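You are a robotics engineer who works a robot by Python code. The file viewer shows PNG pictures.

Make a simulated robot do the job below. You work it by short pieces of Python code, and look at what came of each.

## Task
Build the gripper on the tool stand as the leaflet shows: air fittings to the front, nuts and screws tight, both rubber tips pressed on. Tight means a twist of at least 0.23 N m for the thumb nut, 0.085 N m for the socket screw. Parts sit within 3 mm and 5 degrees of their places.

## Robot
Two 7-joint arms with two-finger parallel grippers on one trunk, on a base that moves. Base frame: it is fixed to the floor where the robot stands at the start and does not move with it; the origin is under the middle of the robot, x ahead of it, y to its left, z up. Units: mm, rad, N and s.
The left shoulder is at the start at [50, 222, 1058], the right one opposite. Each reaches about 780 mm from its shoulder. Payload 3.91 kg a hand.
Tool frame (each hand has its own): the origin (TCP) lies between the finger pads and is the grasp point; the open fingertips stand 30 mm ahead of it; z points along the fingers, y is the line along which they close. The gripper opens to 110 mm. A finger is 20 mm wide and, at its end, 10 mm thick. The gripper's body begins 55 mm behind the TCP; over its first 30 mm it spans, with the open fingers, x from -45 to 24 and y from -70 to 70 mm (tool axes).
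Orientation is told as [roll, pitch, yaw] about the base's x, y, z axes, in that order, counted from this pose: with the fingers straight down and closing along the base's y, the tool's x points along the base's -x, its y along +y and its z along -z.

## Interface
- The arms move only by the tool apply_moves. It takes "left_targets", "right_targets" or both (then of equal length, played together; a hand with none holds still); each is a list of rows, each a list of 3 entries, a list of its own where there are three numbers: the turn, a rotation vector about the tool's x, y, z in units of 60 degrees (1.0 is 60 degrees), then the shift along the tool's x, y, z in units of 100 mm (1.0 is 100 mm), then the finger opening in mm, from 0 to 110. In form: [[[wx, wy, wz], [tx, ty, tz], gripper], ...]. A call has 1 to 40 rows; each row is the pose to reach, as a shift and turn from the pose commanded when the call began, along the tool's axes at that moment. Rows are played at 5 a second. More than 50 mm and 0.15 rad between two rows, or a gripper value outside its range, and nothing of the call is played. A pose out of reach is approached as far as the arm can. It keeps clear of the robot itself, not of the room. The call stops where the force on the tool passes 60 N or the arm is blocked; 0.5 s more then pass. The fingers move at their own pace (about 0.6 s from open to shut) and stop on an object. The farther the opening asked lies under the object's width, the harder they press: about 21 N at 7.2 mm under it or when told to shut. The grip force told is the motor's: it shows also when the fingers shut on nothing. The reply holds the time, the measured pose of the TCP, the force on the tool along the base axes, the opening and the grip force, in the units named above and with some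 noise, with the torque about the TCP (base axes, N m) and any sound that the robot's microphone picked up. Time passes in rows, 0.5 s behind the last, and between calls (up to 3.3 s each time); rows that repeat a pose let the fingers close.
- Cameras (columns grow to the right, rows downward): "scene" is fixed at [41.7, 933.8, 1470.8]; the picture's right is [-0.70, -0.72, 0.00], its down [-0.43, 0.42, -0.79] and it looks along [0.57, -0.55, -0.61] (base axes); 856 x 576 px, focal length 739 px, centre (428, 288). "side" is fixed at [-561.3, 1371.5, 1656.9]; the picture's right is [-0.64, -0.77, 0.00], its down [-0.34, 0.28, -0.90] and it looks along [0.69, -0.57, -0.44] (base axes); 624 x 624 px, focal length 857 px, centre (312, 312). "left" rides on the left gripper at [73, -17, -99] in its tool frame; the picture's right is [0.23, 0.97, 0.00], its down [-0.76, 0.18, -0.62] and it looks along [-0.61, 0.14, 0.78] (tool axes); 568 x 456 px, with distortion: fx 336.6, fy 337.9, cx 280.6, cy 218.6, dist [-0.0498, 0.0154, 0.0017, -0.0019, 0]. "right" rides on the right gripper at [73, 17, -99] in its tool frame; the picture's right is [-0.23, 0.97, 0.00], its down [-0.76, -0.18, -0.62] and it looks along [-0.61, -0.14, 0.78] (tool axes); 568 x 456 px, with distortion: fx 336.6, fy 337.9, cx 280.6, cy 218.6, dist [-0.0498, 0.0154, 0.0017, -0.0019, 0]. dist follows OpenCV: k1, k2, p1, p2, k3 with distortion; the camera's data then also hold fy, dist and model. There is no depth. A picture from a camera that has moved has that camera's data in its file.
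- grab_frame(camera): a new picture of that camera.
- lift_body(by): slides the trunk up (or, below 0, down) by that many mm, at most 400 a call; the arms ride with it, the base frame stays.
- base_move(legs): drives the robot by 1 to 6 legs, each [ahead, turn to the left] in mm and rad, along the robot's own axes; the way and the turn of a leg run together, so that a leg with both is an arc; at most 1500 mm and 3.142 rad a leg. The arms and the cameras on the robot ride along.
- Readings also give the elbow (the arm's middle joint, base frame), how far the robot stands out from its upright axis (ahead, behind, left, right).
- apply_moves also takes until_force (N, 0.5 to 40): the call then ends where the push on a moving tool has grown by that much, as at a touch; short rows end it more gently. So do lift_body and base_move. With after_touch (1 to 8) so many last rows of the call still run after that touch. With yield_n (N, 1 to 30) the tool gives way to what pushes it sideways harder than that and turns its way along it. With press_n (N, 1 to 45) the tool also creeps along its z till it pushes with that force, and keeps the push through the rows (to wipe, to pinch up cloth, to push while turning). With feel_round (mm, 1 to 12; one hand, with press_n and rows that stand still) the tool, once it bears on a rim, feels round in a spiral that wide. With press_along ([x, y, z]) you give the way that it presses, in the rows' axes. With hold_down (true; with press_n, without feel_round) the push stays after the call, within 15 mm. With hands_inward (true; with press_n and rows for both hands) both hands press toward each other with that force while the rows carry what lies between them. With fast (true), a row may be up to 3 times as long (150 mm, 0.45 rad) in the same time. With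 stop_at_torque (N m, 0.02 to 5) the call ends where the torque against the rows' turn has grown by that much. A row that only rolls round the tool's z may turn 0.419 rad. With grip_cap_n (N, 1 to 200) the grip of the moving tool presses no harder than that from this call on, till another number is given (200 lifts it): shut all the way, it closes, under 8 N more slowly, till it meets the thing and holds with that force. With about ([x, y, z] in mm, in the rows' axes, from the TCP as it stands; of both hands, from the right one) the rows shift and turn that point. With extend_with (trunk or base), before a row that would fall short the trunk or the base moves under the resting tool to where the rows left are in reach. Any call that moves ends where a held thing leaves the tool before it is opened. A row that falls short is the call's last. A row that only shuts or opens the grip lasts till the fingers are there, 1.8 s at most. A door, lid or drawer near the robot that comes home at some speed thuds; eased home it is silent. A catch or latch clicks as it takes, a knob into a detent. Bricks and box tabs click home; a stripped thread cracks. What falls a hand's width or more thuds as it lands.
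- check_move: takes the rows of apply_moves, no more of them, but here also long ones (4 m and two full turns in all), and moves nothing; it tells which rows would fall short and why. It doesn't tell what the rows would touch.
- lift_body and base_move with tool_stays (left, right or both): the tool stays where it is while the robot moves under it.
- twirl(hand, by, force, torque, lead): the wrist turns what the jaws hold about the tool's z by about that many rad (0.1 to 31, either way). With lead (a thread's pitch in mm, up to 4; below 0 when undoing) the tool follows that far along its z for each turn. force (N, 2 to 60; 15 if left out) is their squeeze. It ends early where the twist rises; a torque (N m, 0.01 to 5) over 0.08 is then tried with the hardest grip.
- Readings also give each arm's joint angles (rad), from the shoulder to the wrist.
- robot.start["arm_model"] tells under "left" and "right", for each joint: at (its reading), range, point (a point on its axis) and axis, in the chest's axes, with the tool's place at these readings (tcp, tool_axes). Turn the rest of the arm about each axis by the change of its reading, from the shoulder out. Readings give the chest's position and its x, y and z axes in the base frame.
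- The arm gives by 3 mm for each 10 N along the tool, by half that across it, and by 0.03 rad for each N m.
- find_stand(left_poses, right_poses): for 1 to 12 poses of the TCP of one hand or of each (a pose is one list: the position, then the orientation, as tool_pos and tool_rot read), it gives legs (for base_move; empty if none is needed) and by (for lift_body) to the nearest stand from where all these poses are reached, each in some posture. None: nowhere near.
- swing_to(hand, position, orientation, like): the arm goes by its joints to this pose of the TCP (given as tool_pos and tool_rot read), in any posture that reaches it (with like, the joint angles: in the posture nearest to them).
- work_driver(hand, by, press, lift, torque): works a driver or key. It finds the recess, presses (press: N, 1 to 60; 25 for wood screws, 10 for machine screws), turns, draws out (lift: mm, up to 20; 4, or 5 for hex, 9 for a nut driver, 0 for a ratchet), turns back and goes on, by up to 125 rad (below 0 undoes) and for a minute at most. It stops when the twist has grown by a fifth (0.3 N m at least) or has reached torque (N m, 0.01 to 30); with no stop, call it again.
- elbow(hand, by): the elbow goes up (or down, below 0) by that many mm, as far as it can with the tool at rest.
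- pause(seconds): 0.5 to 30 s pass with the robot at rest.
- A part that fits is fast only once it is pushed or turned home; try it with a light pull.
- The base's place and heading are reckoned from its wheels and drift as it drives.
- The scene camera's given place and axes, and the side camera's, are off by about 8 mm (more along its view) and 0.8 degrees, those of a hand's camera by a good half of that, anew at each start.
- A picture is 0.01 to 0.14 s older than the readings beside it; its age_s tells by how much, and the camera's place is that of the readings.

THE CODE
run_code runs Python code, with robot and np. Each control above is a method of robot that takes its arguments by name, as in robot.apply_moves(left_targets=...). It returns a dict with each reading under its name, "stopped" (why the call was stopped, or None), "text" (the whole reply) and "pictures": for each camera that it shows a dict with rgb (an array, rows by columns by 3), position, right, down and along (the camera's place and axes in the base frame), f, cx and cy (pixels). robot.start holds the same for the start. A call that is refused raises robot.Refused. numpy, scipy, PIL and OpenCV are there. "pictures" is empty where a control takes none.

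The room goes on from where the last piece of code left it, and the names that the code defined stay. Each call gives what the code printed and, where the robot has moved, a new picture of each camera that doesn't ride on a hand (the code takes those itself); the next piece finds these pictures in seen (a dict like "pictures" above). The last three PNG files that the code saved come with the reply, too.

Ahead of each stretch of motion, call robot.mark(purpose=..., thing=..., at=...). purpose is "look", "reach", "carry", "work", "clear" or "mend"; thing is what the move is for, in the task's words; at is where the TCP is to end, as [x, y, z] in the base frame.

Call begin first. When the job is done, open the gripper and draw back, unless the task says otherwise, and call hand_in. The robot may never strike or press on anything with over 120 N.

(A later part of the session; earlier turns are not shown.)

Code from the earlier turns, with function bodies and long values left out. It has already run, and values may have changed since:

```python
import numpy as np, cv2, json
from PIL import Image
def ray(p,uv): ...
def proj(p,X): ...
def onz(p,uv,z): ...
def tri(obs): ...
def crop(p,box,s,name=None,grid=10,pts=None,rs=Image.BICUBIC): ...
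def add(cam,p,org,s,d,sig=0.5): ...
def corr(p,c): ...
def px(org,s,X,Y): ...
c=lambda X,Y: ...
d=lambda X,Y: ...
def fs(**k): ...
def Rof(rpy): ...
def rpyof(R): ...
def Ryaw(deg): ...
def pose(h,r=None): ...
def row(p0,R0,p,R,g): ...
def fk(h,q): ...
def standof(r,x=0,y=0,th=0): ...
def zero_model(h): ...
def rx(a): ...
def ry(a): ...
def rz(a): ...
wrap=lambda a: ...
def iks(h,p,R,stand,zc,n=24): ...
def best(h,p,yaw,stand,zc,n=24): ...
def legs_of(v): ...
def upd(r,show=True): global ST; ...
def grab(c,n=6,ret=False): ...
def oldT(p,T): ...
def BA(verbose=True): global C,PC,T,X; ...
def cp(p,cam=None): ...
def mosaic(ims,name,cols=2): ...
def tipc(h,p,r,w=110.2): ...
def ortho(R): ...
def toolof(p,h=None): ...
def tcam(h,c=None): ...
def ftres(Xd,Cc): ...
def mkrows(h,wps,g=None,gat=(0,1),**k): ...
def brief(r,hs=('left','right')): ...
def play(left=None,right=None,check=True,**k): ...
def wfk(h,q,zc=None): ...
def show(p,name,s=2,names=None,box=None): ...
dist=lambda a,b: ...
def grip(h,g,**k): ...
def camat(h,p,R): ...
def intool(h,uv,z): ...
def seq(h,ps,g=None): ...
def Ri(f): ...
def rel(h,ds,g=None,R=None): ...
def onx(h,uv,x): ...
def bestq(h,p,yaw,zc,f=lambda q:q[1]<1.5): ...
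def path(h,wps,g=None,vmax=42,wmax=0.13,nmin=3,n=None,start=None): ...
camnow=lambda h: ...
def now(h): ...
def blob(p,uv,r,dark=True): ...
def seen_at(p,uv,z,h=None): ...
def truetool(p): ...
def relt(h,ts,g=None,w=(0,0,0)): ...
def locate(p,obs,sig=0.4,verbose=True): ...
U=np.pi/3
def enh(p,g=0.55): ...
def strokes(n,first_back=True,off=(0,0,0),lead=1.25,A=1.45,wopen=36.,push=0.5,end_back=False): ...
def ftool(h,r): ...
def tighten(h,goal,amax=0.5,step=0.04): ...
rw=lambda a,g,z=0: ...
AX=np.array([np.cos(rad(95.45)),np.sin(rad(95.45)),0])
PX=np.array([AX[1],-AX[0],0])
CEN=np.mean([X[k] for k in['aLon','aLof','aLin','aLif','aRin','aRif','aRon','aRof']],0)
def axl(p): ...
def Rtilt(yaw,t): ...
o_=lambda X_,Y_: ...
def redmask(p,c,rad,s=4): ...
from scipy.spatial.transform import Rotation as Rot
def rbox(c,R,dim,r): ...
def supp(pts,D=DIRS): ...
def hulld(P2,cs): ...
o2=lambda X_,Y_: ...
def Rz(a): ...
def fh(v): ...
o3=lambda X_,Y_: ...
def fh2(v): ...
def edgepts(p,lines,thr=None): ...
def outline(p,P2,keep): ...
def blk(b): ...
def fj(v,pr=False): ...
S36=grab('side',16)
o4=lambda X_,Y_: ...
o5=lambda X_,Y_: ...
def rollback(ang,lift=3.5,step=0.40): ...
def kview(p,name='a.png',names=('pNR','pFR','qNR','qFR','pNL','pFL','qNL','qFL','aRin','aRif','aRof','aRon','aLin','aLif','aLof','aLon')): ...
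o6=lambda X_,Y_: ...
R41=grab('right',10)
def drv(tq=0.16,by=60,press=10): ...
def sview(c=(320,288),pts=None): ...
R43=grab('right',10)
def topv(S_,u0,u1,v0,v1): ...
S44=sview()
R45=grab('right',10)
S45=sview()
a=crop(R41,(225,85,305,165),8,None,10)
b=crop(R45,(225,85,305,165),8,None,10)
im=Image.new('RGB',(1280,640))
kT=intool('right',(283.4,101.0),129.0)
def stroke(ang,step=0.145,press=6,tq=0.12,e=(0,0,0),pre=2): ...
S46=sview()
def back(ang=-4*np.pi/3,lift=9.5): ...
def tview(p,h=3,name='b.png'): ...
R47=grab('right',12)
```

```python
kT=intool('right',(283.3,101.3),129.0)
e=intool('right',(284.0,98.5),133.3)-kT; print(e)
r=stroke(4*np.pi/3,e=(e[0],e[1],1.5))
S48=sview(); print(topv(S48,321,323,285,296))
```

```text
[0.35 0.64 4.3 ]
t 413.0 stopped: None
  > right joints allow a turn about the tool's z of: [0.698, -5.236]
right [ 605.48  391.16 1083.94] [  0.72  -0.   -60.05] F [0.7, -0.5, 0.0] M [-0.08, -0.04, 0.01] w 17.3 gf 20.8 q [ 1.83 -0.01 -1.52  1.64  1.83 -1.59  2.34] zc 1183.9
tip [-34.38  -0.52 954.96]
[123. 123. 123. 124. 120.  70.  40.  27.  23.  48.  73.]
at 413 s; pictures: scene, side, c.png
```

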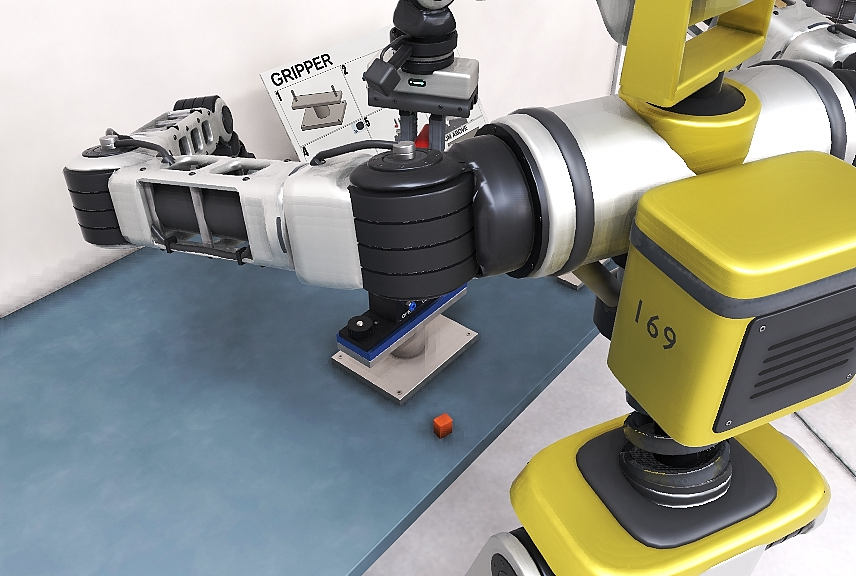

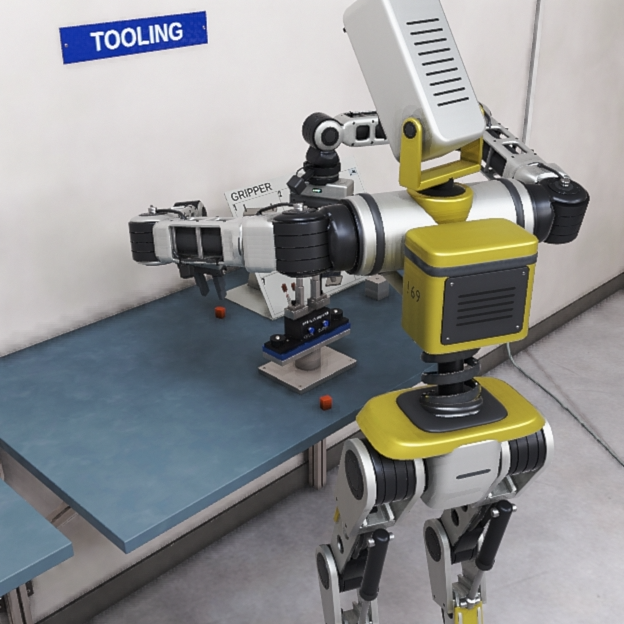

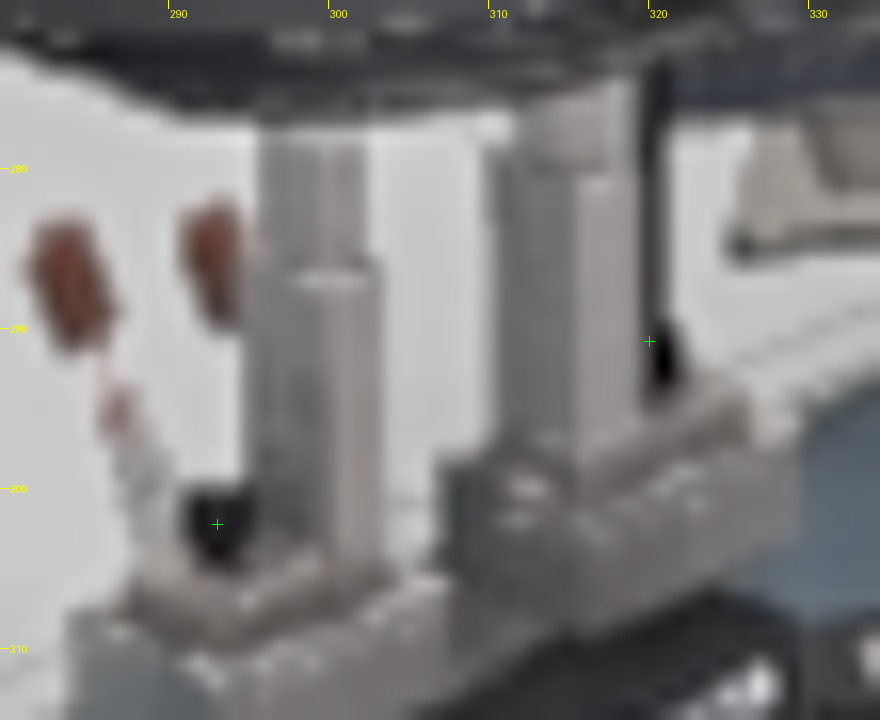

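```python
print('\n'.join(l for l in r['text'].split('\n') if not l.startswith(('left','chest','stands','robot'))))
R48=grab('right',10)
a=crop(R43,(240,40,320,140),7,None,10); b=crop(R48,(240,40,320,140),7,None,10)
im=Image.new('RGB',(1120,700)); im.paste(a,(0,0)); im.paste(b,(560,0)); im.save('a.png')
ims=[]
for S_ in(S36,S44,S46,S48):
    q=dict(S_); q['rgb']=np.clip((S_['rgb']/255.)**0.7*255,0,255).astype(np.uint8); ims.append(crop(q,(306,274,330,304),13,None,10))
im=Image.new('RGB',(312*4,390))
for i,m in enumerate(ims): im.paste(m,(312*i,0))
im.save('b.png')
```

```text
clock: 413.0
right_tool_pos: [605.7, 391.6, 1084.3]
right_tool_rot: [0.014, 0.001, -1.048]
right_wrist_force: [0.7, -0.5, 0.0]
right_wrist_torque: [-0.08, -0.04, 0.01]
right_gripper_width: 17.3
right_finger_force: 20.8
right_joint angles: [1.834, -0.014, -1.525, 1.635, 1.827, -1.587, 2.339]
right_elbow: [505.3, 116.4, 1262.9]
right joints allow a turn about the tool's z of: [0.698, -5.236]
trunk travel left (down, up): [-426.0, 57.0]
at 413 s; pictures: a.png, b.png
```

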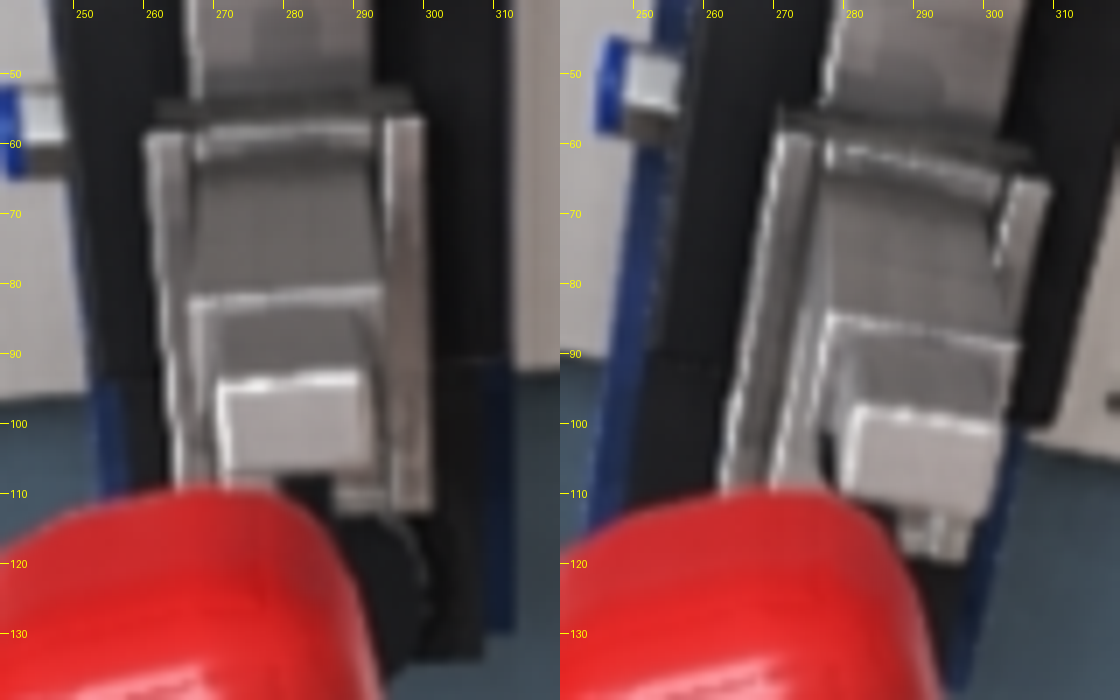

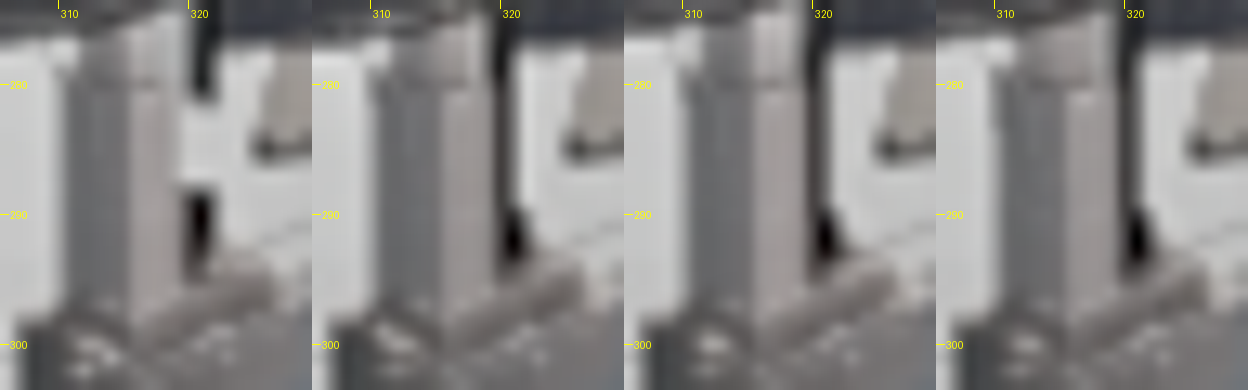

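```python
r=back(lift=8); R49=grab('right',12); tview(R49)
a=crop(R47,(235,60,315,120),8,None,10); b=crop(R49,(235,60,315,120),8,None,10)
im=Image.new('RGB',(1280,480)); im.paste(a,(0,0)); im.paste(b,(640,0)); im.save('a.png')
S49=sview(); print(topv(S49,321,323,285,296))
```

```text
t 416.4 stopped: None
  > right joints allow a turn about the tool's z of: [5.411, -1.047]
right [ 609.85  388.09 1091.6 ] [ -0.34   0.15 179.69] F [-0.5, 0.5, -1.1] M [0.02, 0.01, -0.04] w 17.3 gf 20.5 q [ 1.68 -0.04 -1.35  1.6   1.69 -1.77 -1.84] zc 1183.4
tip [-36.21   0.09 962.6 ]
[120. 120. 120. 127. 148.  82.  37.  27.  19.  44.  80.]
at 416 s; pictures: scene, side, b.png, a.png, c.png
```

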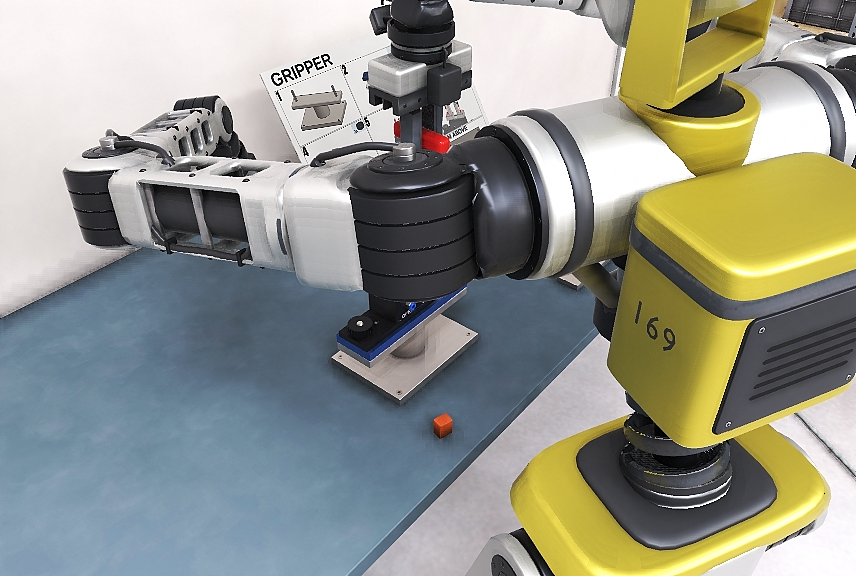

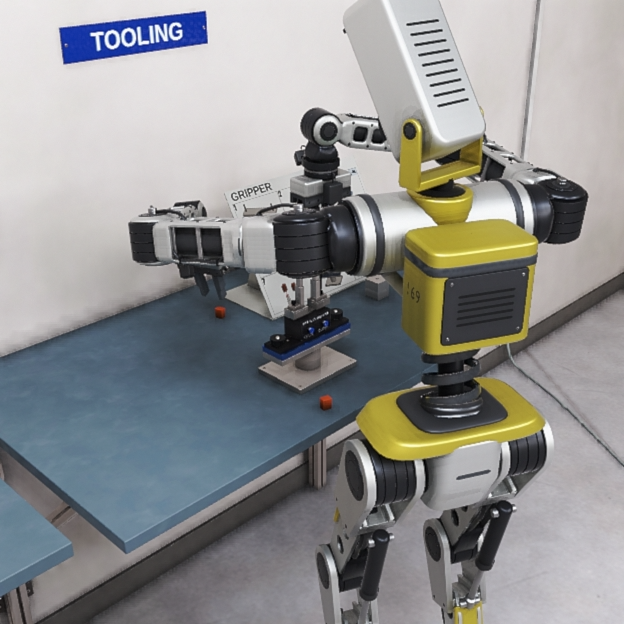

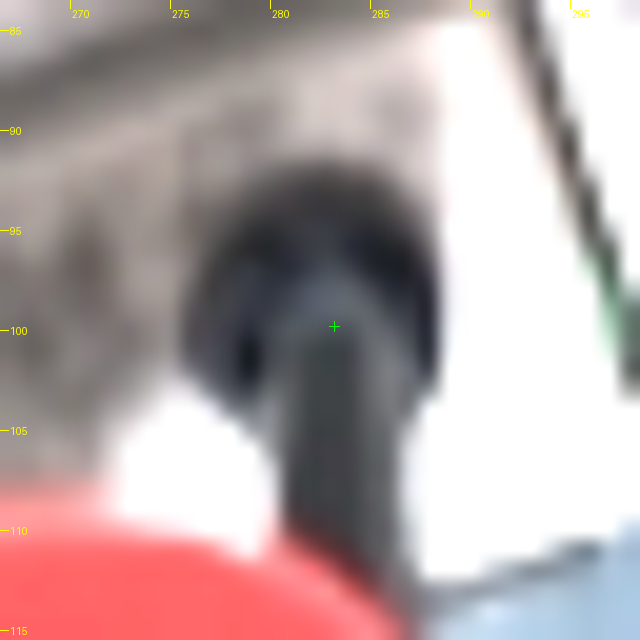

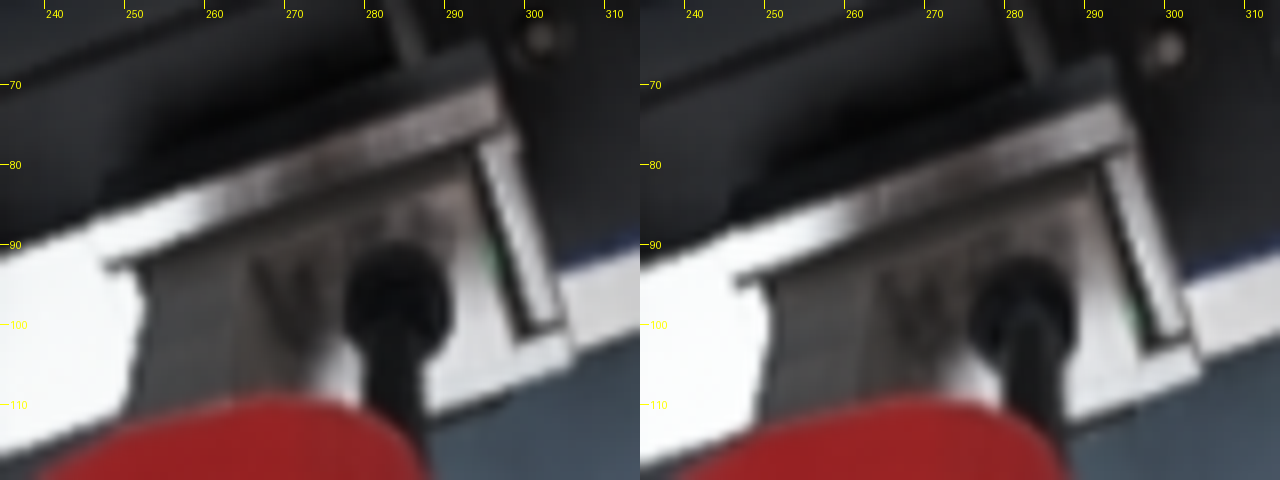

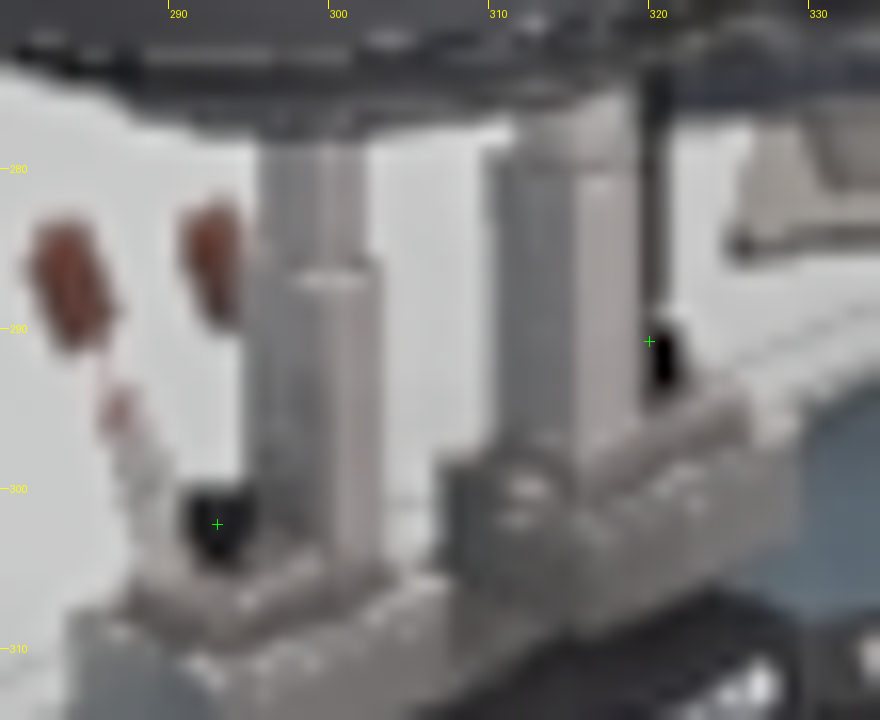

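```python
kT=intool('right',(283.1,101.5),129.0)
e=intool('right',(282.0,100.1),133.2)-kT; print(e)
r=stroke(4*np.pi/3,e=(e[0],e[1],1.5),press=7)
S50=sview(); print(topv(S50,321,323,285,296))
```

```text
[-0.28 -0.79  4.2 ]
t 420.8 stopped: stopped in row 11 (right hand): the torque grew by the amount asked; the commanded pose is now the measured one
  > right joints allow a turn about the tool's z of: [4.363, -2.269]
  > stopped in row 11 (right hand): the torque grew by the amount asked; the commanded pose is now the measured one
right [ 607.17  386.44 1083.46] [ -0.85   0.45 116.61] F [0.3, 0.6, -0.1] M [0.01, -0.03, 0.04] w 17.3 gf 21.3 q [ 1.69 -0.03 -1.38  1.64  1.68 -1.75 -0.72] zc 1183.3
tip [-37.02   0.11 954.47]
[122. 122. 122. 124. 121.  70.  41.  28.  24.  61.  96.]
at 421 s; pictures: scene, side, c.png
```

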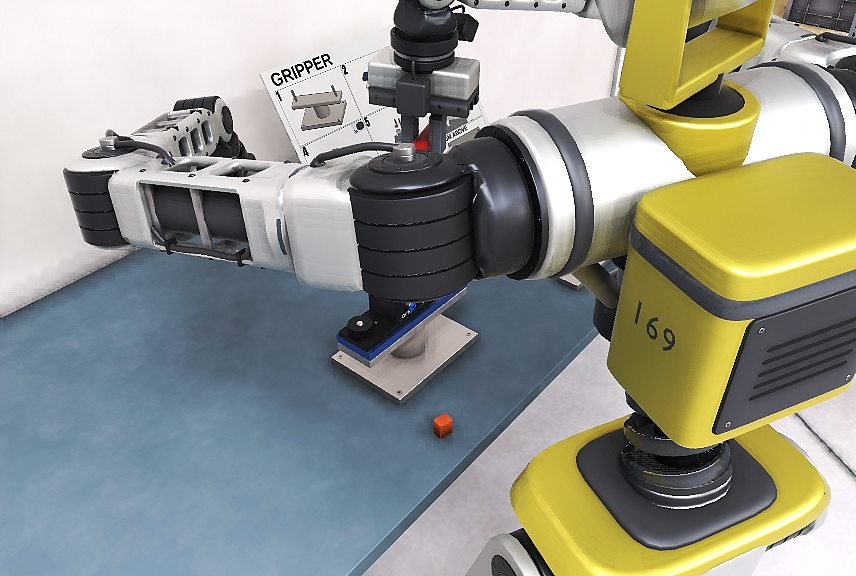

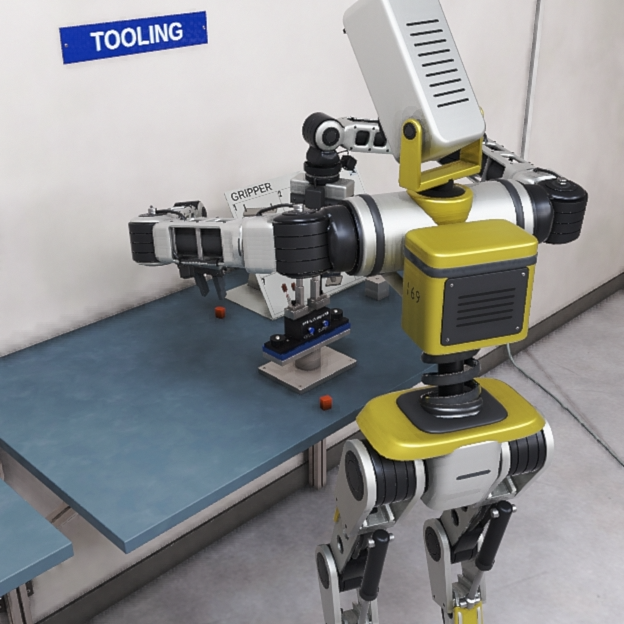

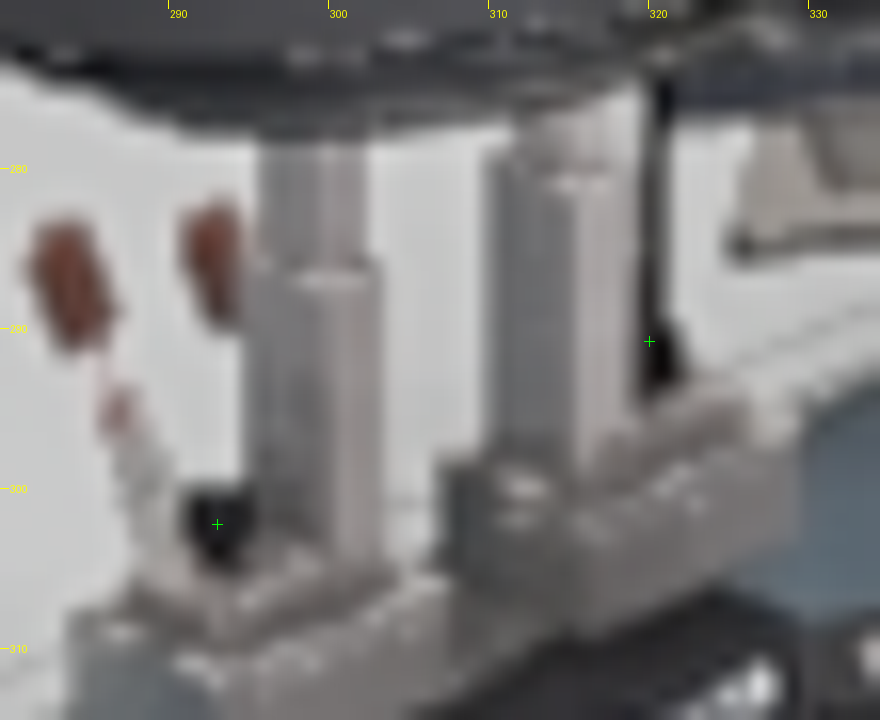

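```python
r=stroke(0.16,step=0.04,tq=0.22,press=7,pre=1)
```

```text
t 423.1 stopped: None
  > right joints allow a turn about the tool's z of: [4.189, -2.443]
right [ 607.28  385.9  1083.55] [ -0.82   0.17 107.75] F [-0.4, -0.4, 6.6] M [-0.05, -0.03, 0.14] w 17.3 gf 20.4 q [ 1.69 -0.02 -1.38  1.63  1.69 -1.74 -0.57] zc 1183.5
tip [-37.24   0.15 954.55]
at 423 s; pictures: scene, side
```

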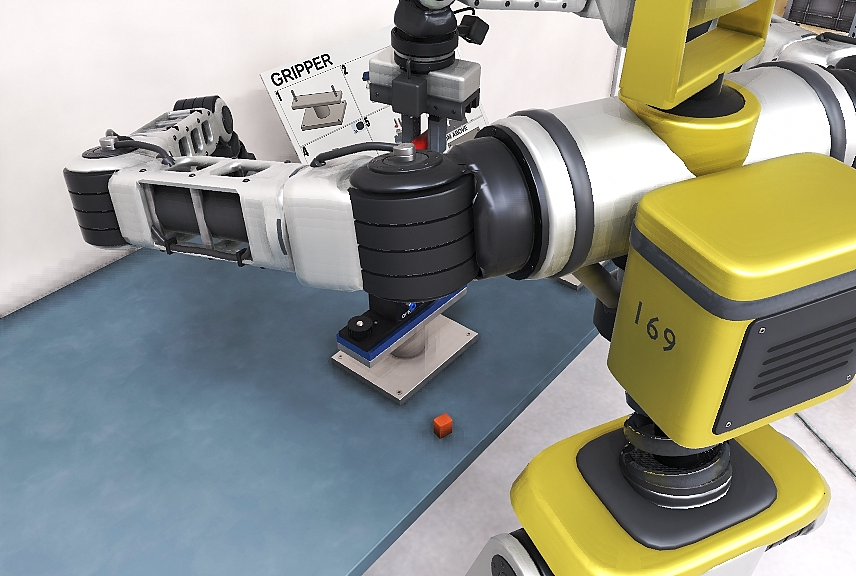

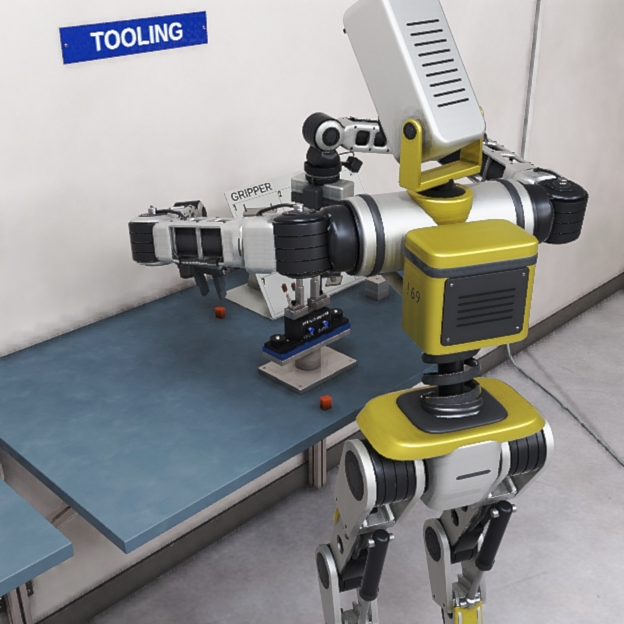

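```python
r=stroke(0.09,step=0.045,tq=0.12,press=7,pre=0)
```

```text
t 423.9 stopped: None
  > right joints allow a turn about the tool's z of: [3.491, -2.443]
right [ 606.25  385.51 1084.47] [ -0.84   0.25 102.72] F [0.2, 0.6, 6.6] M [-0.12, 0.05, 0.13] w 17.3 gf 21.6 q [ 1.69 -0.03 -1.38  1.64  1.69 -1.74 -0.48] zc 1183.4
tip [-37.84  -0.69 955.48]
at 424 s; pictures: scene, side
```

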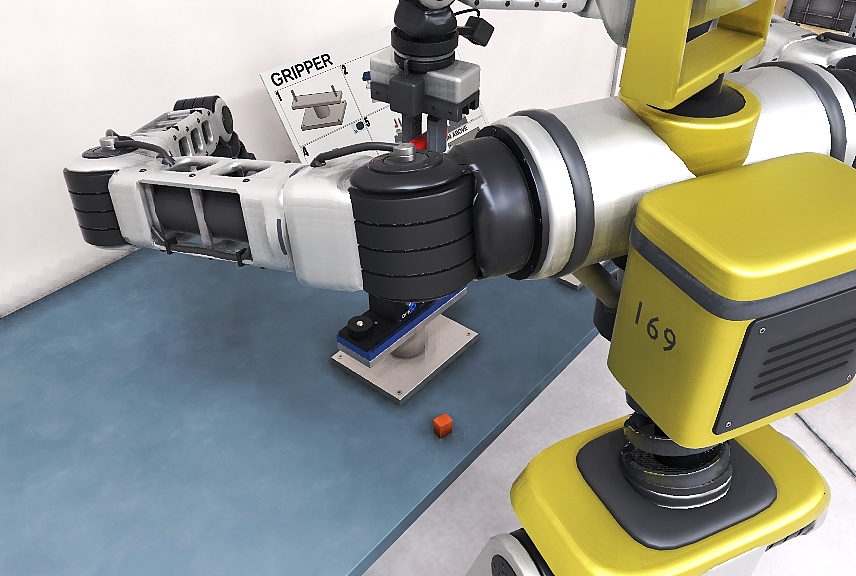

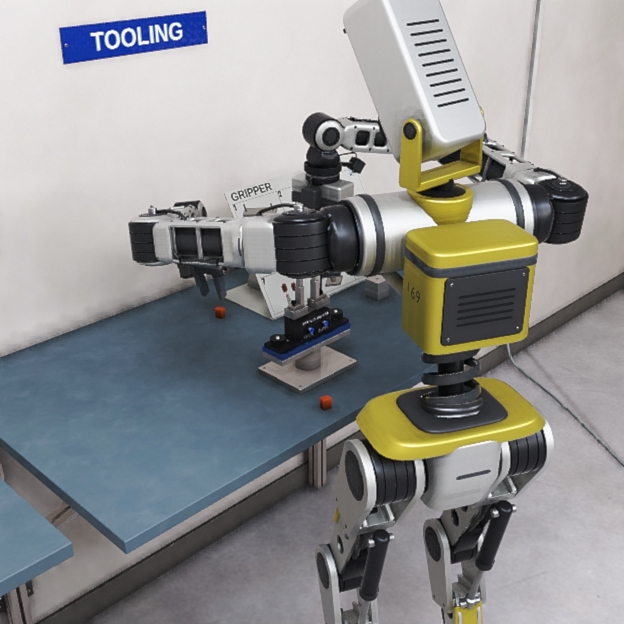

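```python
r=stroke(0.2,step=0.05,tq=0.1,press=7,pre=0)
R51=grab('right',10)
a=crop(R49,(225,75,305,155),8,None,10); b=crop(R51,(225,75,305,155),8,None,10)
im=Image.new('RGB',(1280,640)); im.paste(a,(0,0)); im.paste(b,(640,0)); im.save('a.png')
```

```text
t 425.2 stopped: None
  > right joints allow a turn about the tool's z of: [3.316, -2.618]
right [ 606.73  385.49 1084.89] [-0.7   0.22 91.51] F [1.0, 0.2, 7.0] M [-0.06, 0.04, 0.19] w 17.3 gf 20.8 q [ 1.69 -0.03 -1.39  1.63  1.69 -1.74 -0.28] zc 1183.5
tip [-38.22  -0.29 955.9 ]
at 425 s; pictures: scene, side, a.png
```

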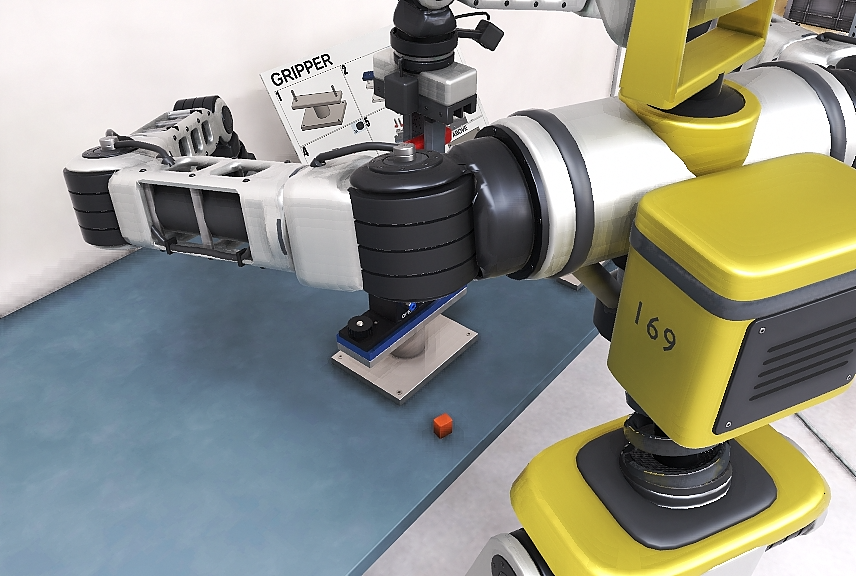

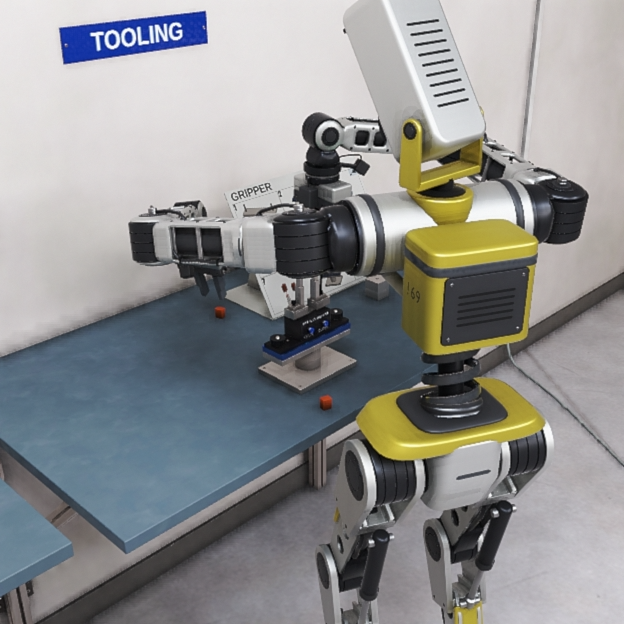

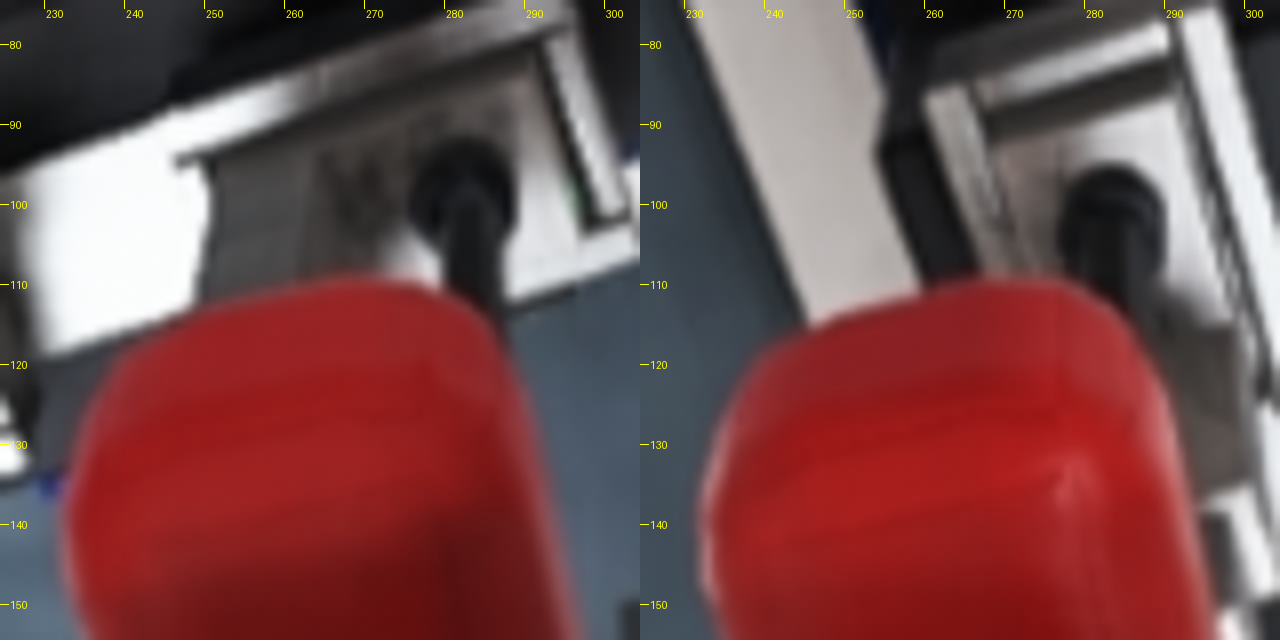

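```python
def lax(a,p,z): return np.array([CEN[0]+AX[0]*a+PX[0]*p,CEN[1]+AX[1]*a+PX[1]*p,z])
print(axl(lax(10,5,900)))
p0,R0=now('right')
R1_=R0@Rot.from_rotvec([0,0,-0.05]).as_matrix(); p1=p0-R0[:,2]*15
wp=[(-37.5,-14,974,105),(-24,-27,974,122),(0,-29,974,142),(24,-27,974,162),(38.5,-14,973,178),(37.5,0,972,188)]
_,ps=path('right',[(lax(a,p,z)-Ryaw(y)@kT,y) for a,p,z,y in wp],vmax=14,start=(p1,R1_))
rows_=[rw(-0.05,0,-2),rw(-0.05,0,-7),rw(-0.05,0,-15)]+[row(p0,R0,p,R,0) for p,R in ps]
print(len(rows_),[axl(p+R@kT).round(0).tolist() for p,R in ps])
robot.mark(purpose='carry',thing='hex key',at=[float(v) for v in ps[-1][0]])
r=play(right=rows_)
R52=grab('right',12); kview(R52); S52=sview()
```

```text
[ 10.   5. 900.]
19 [[-38.0, -4.0, 972.0], [-38.0, -12.0, 974.0], [-35.0, -19.0, 974.0], [-29.0, -25.0, 974.0], [-22.0, -28.0, 974.0], [-14.0, -29.0, 974.0], [-4.0, -29.0, 974.0], [4.0, -29.0, 974.0], [13.0, -28.0, 974.0], [22.0, -27.0, 974.0], [30.0, -25.0, 974.0], [37.0, -18.0, 973.0], [38.0, -10.0, 973.0], [38.0, -4.0, 972.0], [38.0, -1.0, 972.0], [38.0, -0.0, 972.0]]
t 429.2 stopped: None
  > right joints allow a turn about the tool's z of: [5.236, -1.047]
right [ 603.51  464.51 1097.02] [  -0.08    0.3  -172.77] F [-0.1, 0.1, 0.4] M [-0.04, 0.02, -0.02] w 17.3 gf 20.9 q [ 1.81 -0.26 -1.43  1.42  1.78 -1.68 -1.92] zc 1181.8
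at 429 s; pictures: scene, side, b.png, a.png, c.png
```

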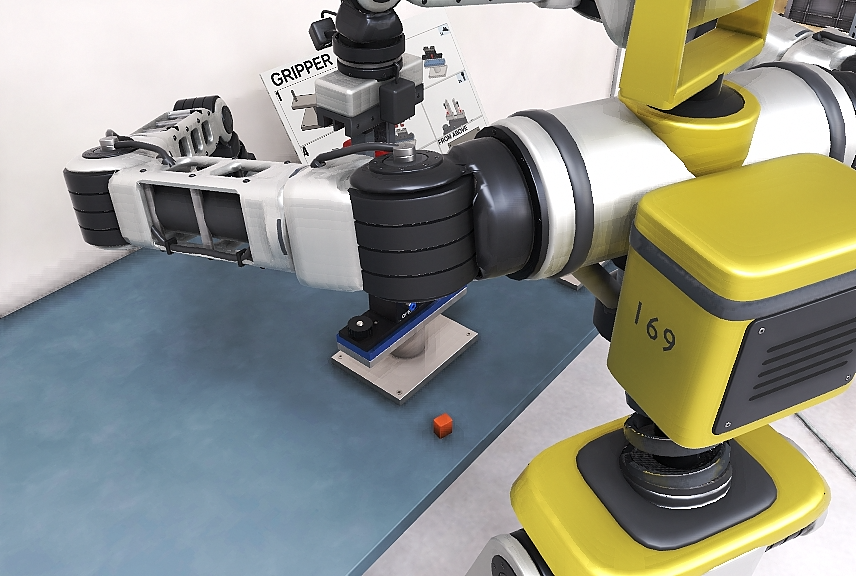

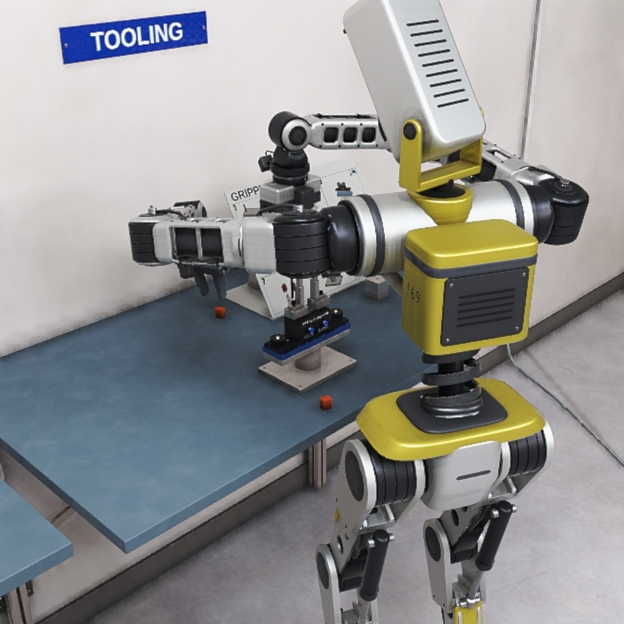

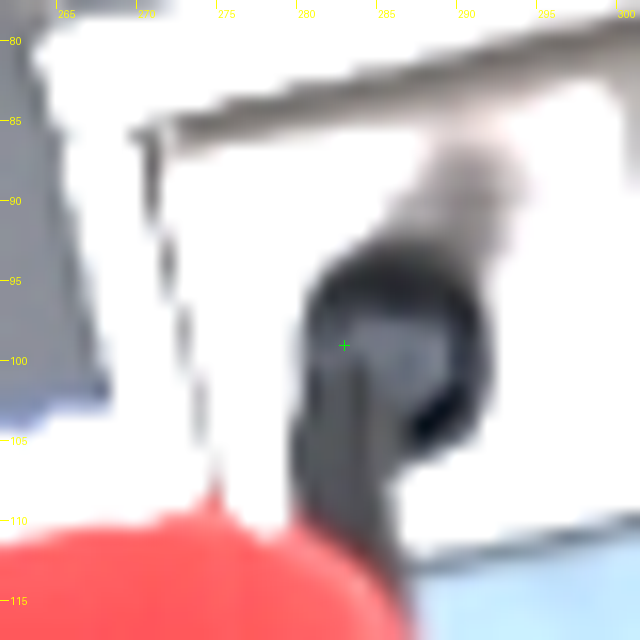

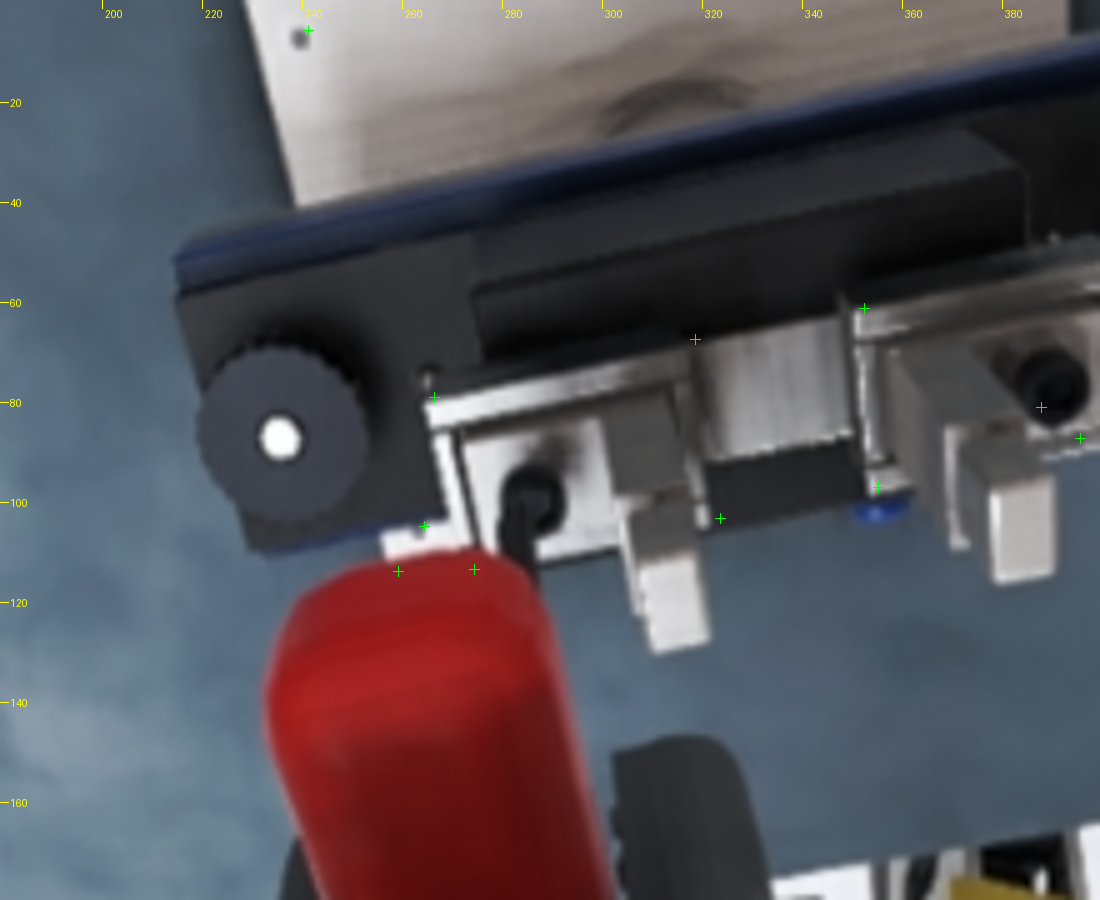

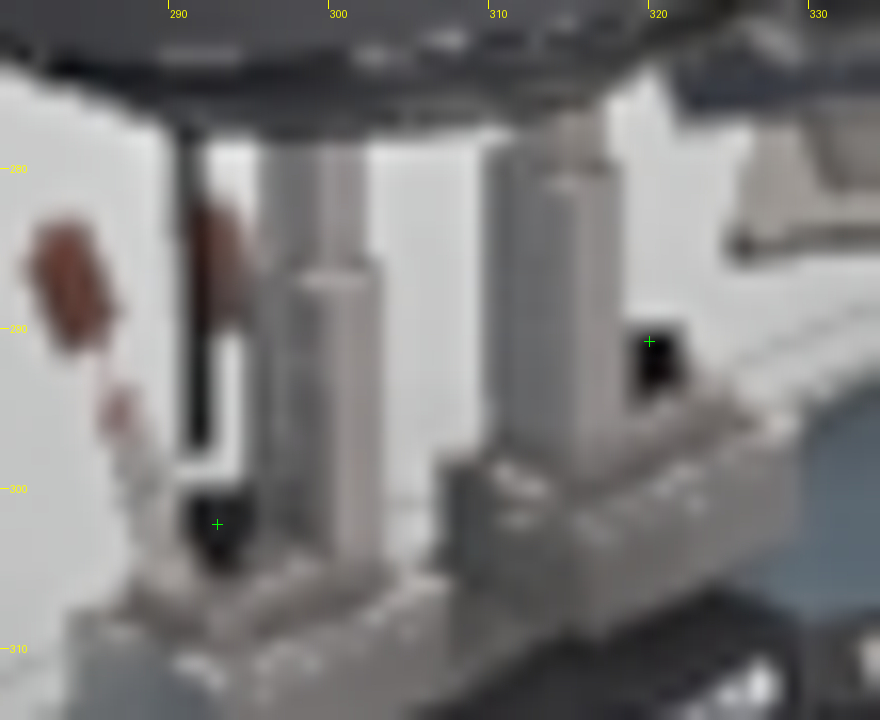

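```python
kT=intool('right',(282.9,102.8),129.0); print(kT)
pt52,Rt52=locate(R52,[('stL',o6(280,438)),('qFL',o6(301,39)),('aLof',o6(425,403)),('aLin',o6(710,526)),('aRif',o6(855,313)),('aRin',o6(870,495))])
print(pt52,np.degrees(rpyof(Rt52)),axl(pt52+Rt52@kT))
hL=onz(cp(R52),(286.0,100.6),960.8); print(axl(hL),np.ravel(proj(cp(S52),hL)),np.ravel(proj(cp(S52),pt52+Rt52@kT)))
e=Rt52.T@(hL-pt52)-kT; print(e)
r=play(right=relt('right',[(e[0],e[1],e[2]-3)]*2,g=0))
R53=grab('right',12); tview(R53)
```

```text
[ -2.59  -0.44 129.  ]
resid [-0.   0.   0.  -0.3  0.   0.2  0.3 -0.2 -0.1  0.4 -0.2 -0.3] corr [ 1.15 -0.46 -0.06] [1.74 0.53 0.45]
[ 604.06  463.45 1096.66] [  -0.04    0.4  -172.74] [ 38.99   1.01 967.65]
[ 36.94  -0.18 960.8 ] [293.   301.18] [291.74 298.06]
[-1.3   2.02  6.84]
t 429.9 stopped: None
  > right joints allow a turn about the tool's z of: [5.236, -1.047]
right [ 602.52  462.75 1094.11] [   0.03    0.3  -172.92] F [-0.1, -0.7, -0.1] M [0.02, 0.01, 0.0] w 17.3 gf 20.8 q [ 1.8  -0.26 -1.43  1.43  1.77 -1.68 -1.92] zc 1181.9
at 430 s; pictures: scene, side, b.png
```

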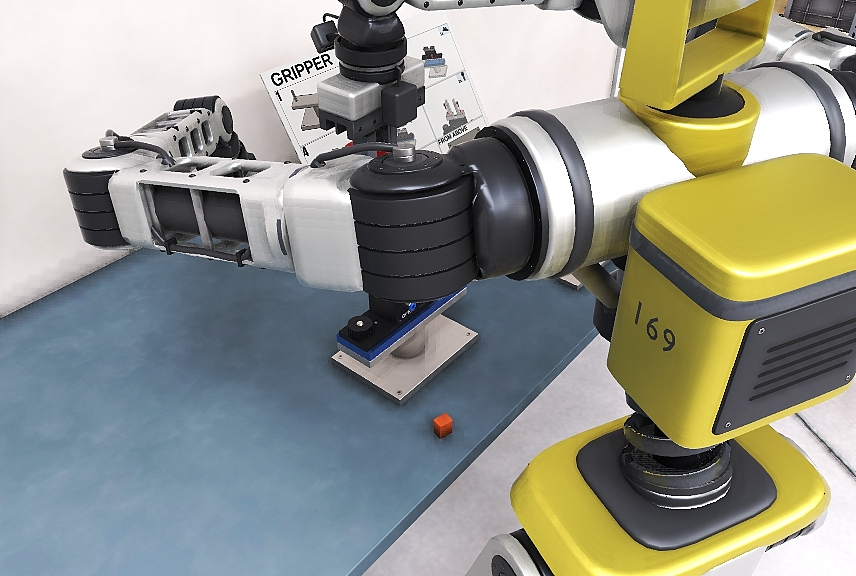

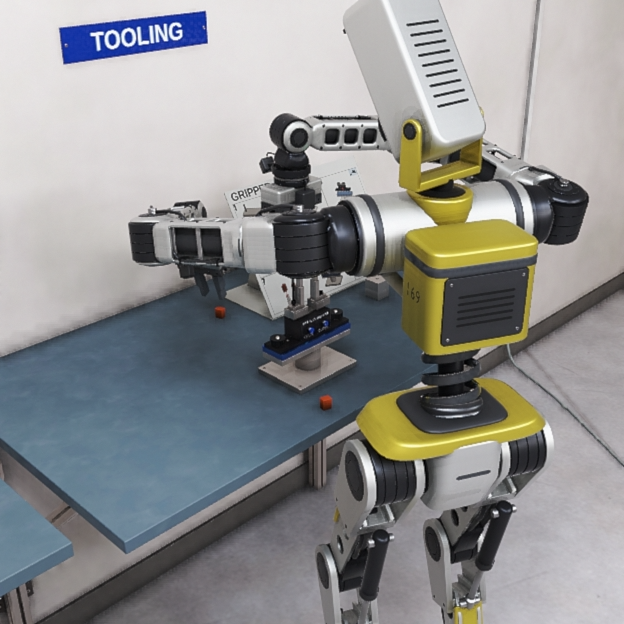

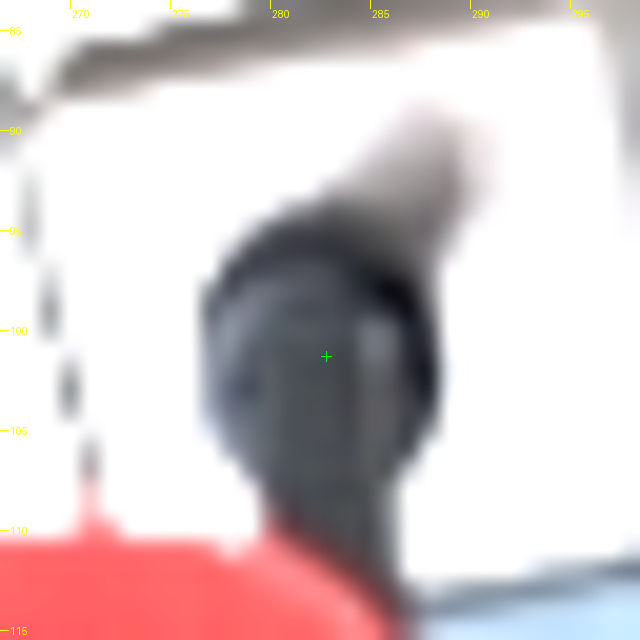

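```python
robot.mark(purpose='work',thing='socket screw',at=[602,462.5,1084])
e=intool('right',(282.4,102.1),132.3)-kT; print(e)
r=stroke(4*np.pi/3,step=0.2,e=(e[0],e[1],1.0),press=6,tq=0.12)
S54=sview(); print(topv(S52,294,296,296,306),topv(S54,294,296,296,306))
```

```text
[-0.56 -0.45  3.3 ]
t 435.2 stopped: None
  > right joints allow a turn about the tool's z of: [0.873, -5.236]
right [ 597.67  463.73 1089.65] [  0.39  -0.22 -52.75] F [0.5, -0.5, 4.3] M [-0.07, -0.05, 0.01] w 17.3 gf 20.5 q [ 1.98 -0.25 -1.59  1.45  1.97 -1.49  2.23] zc 1181.8
tip [ 37.02  -1.62 960.66]
[142. 142. 140. 126.  58.  20.  18.  22.  35.  40.] [35. 34. 34. 33. 26. 22. 21. 22. 32. 45.]
at 435 s; pictures: scene, side, c.png
```

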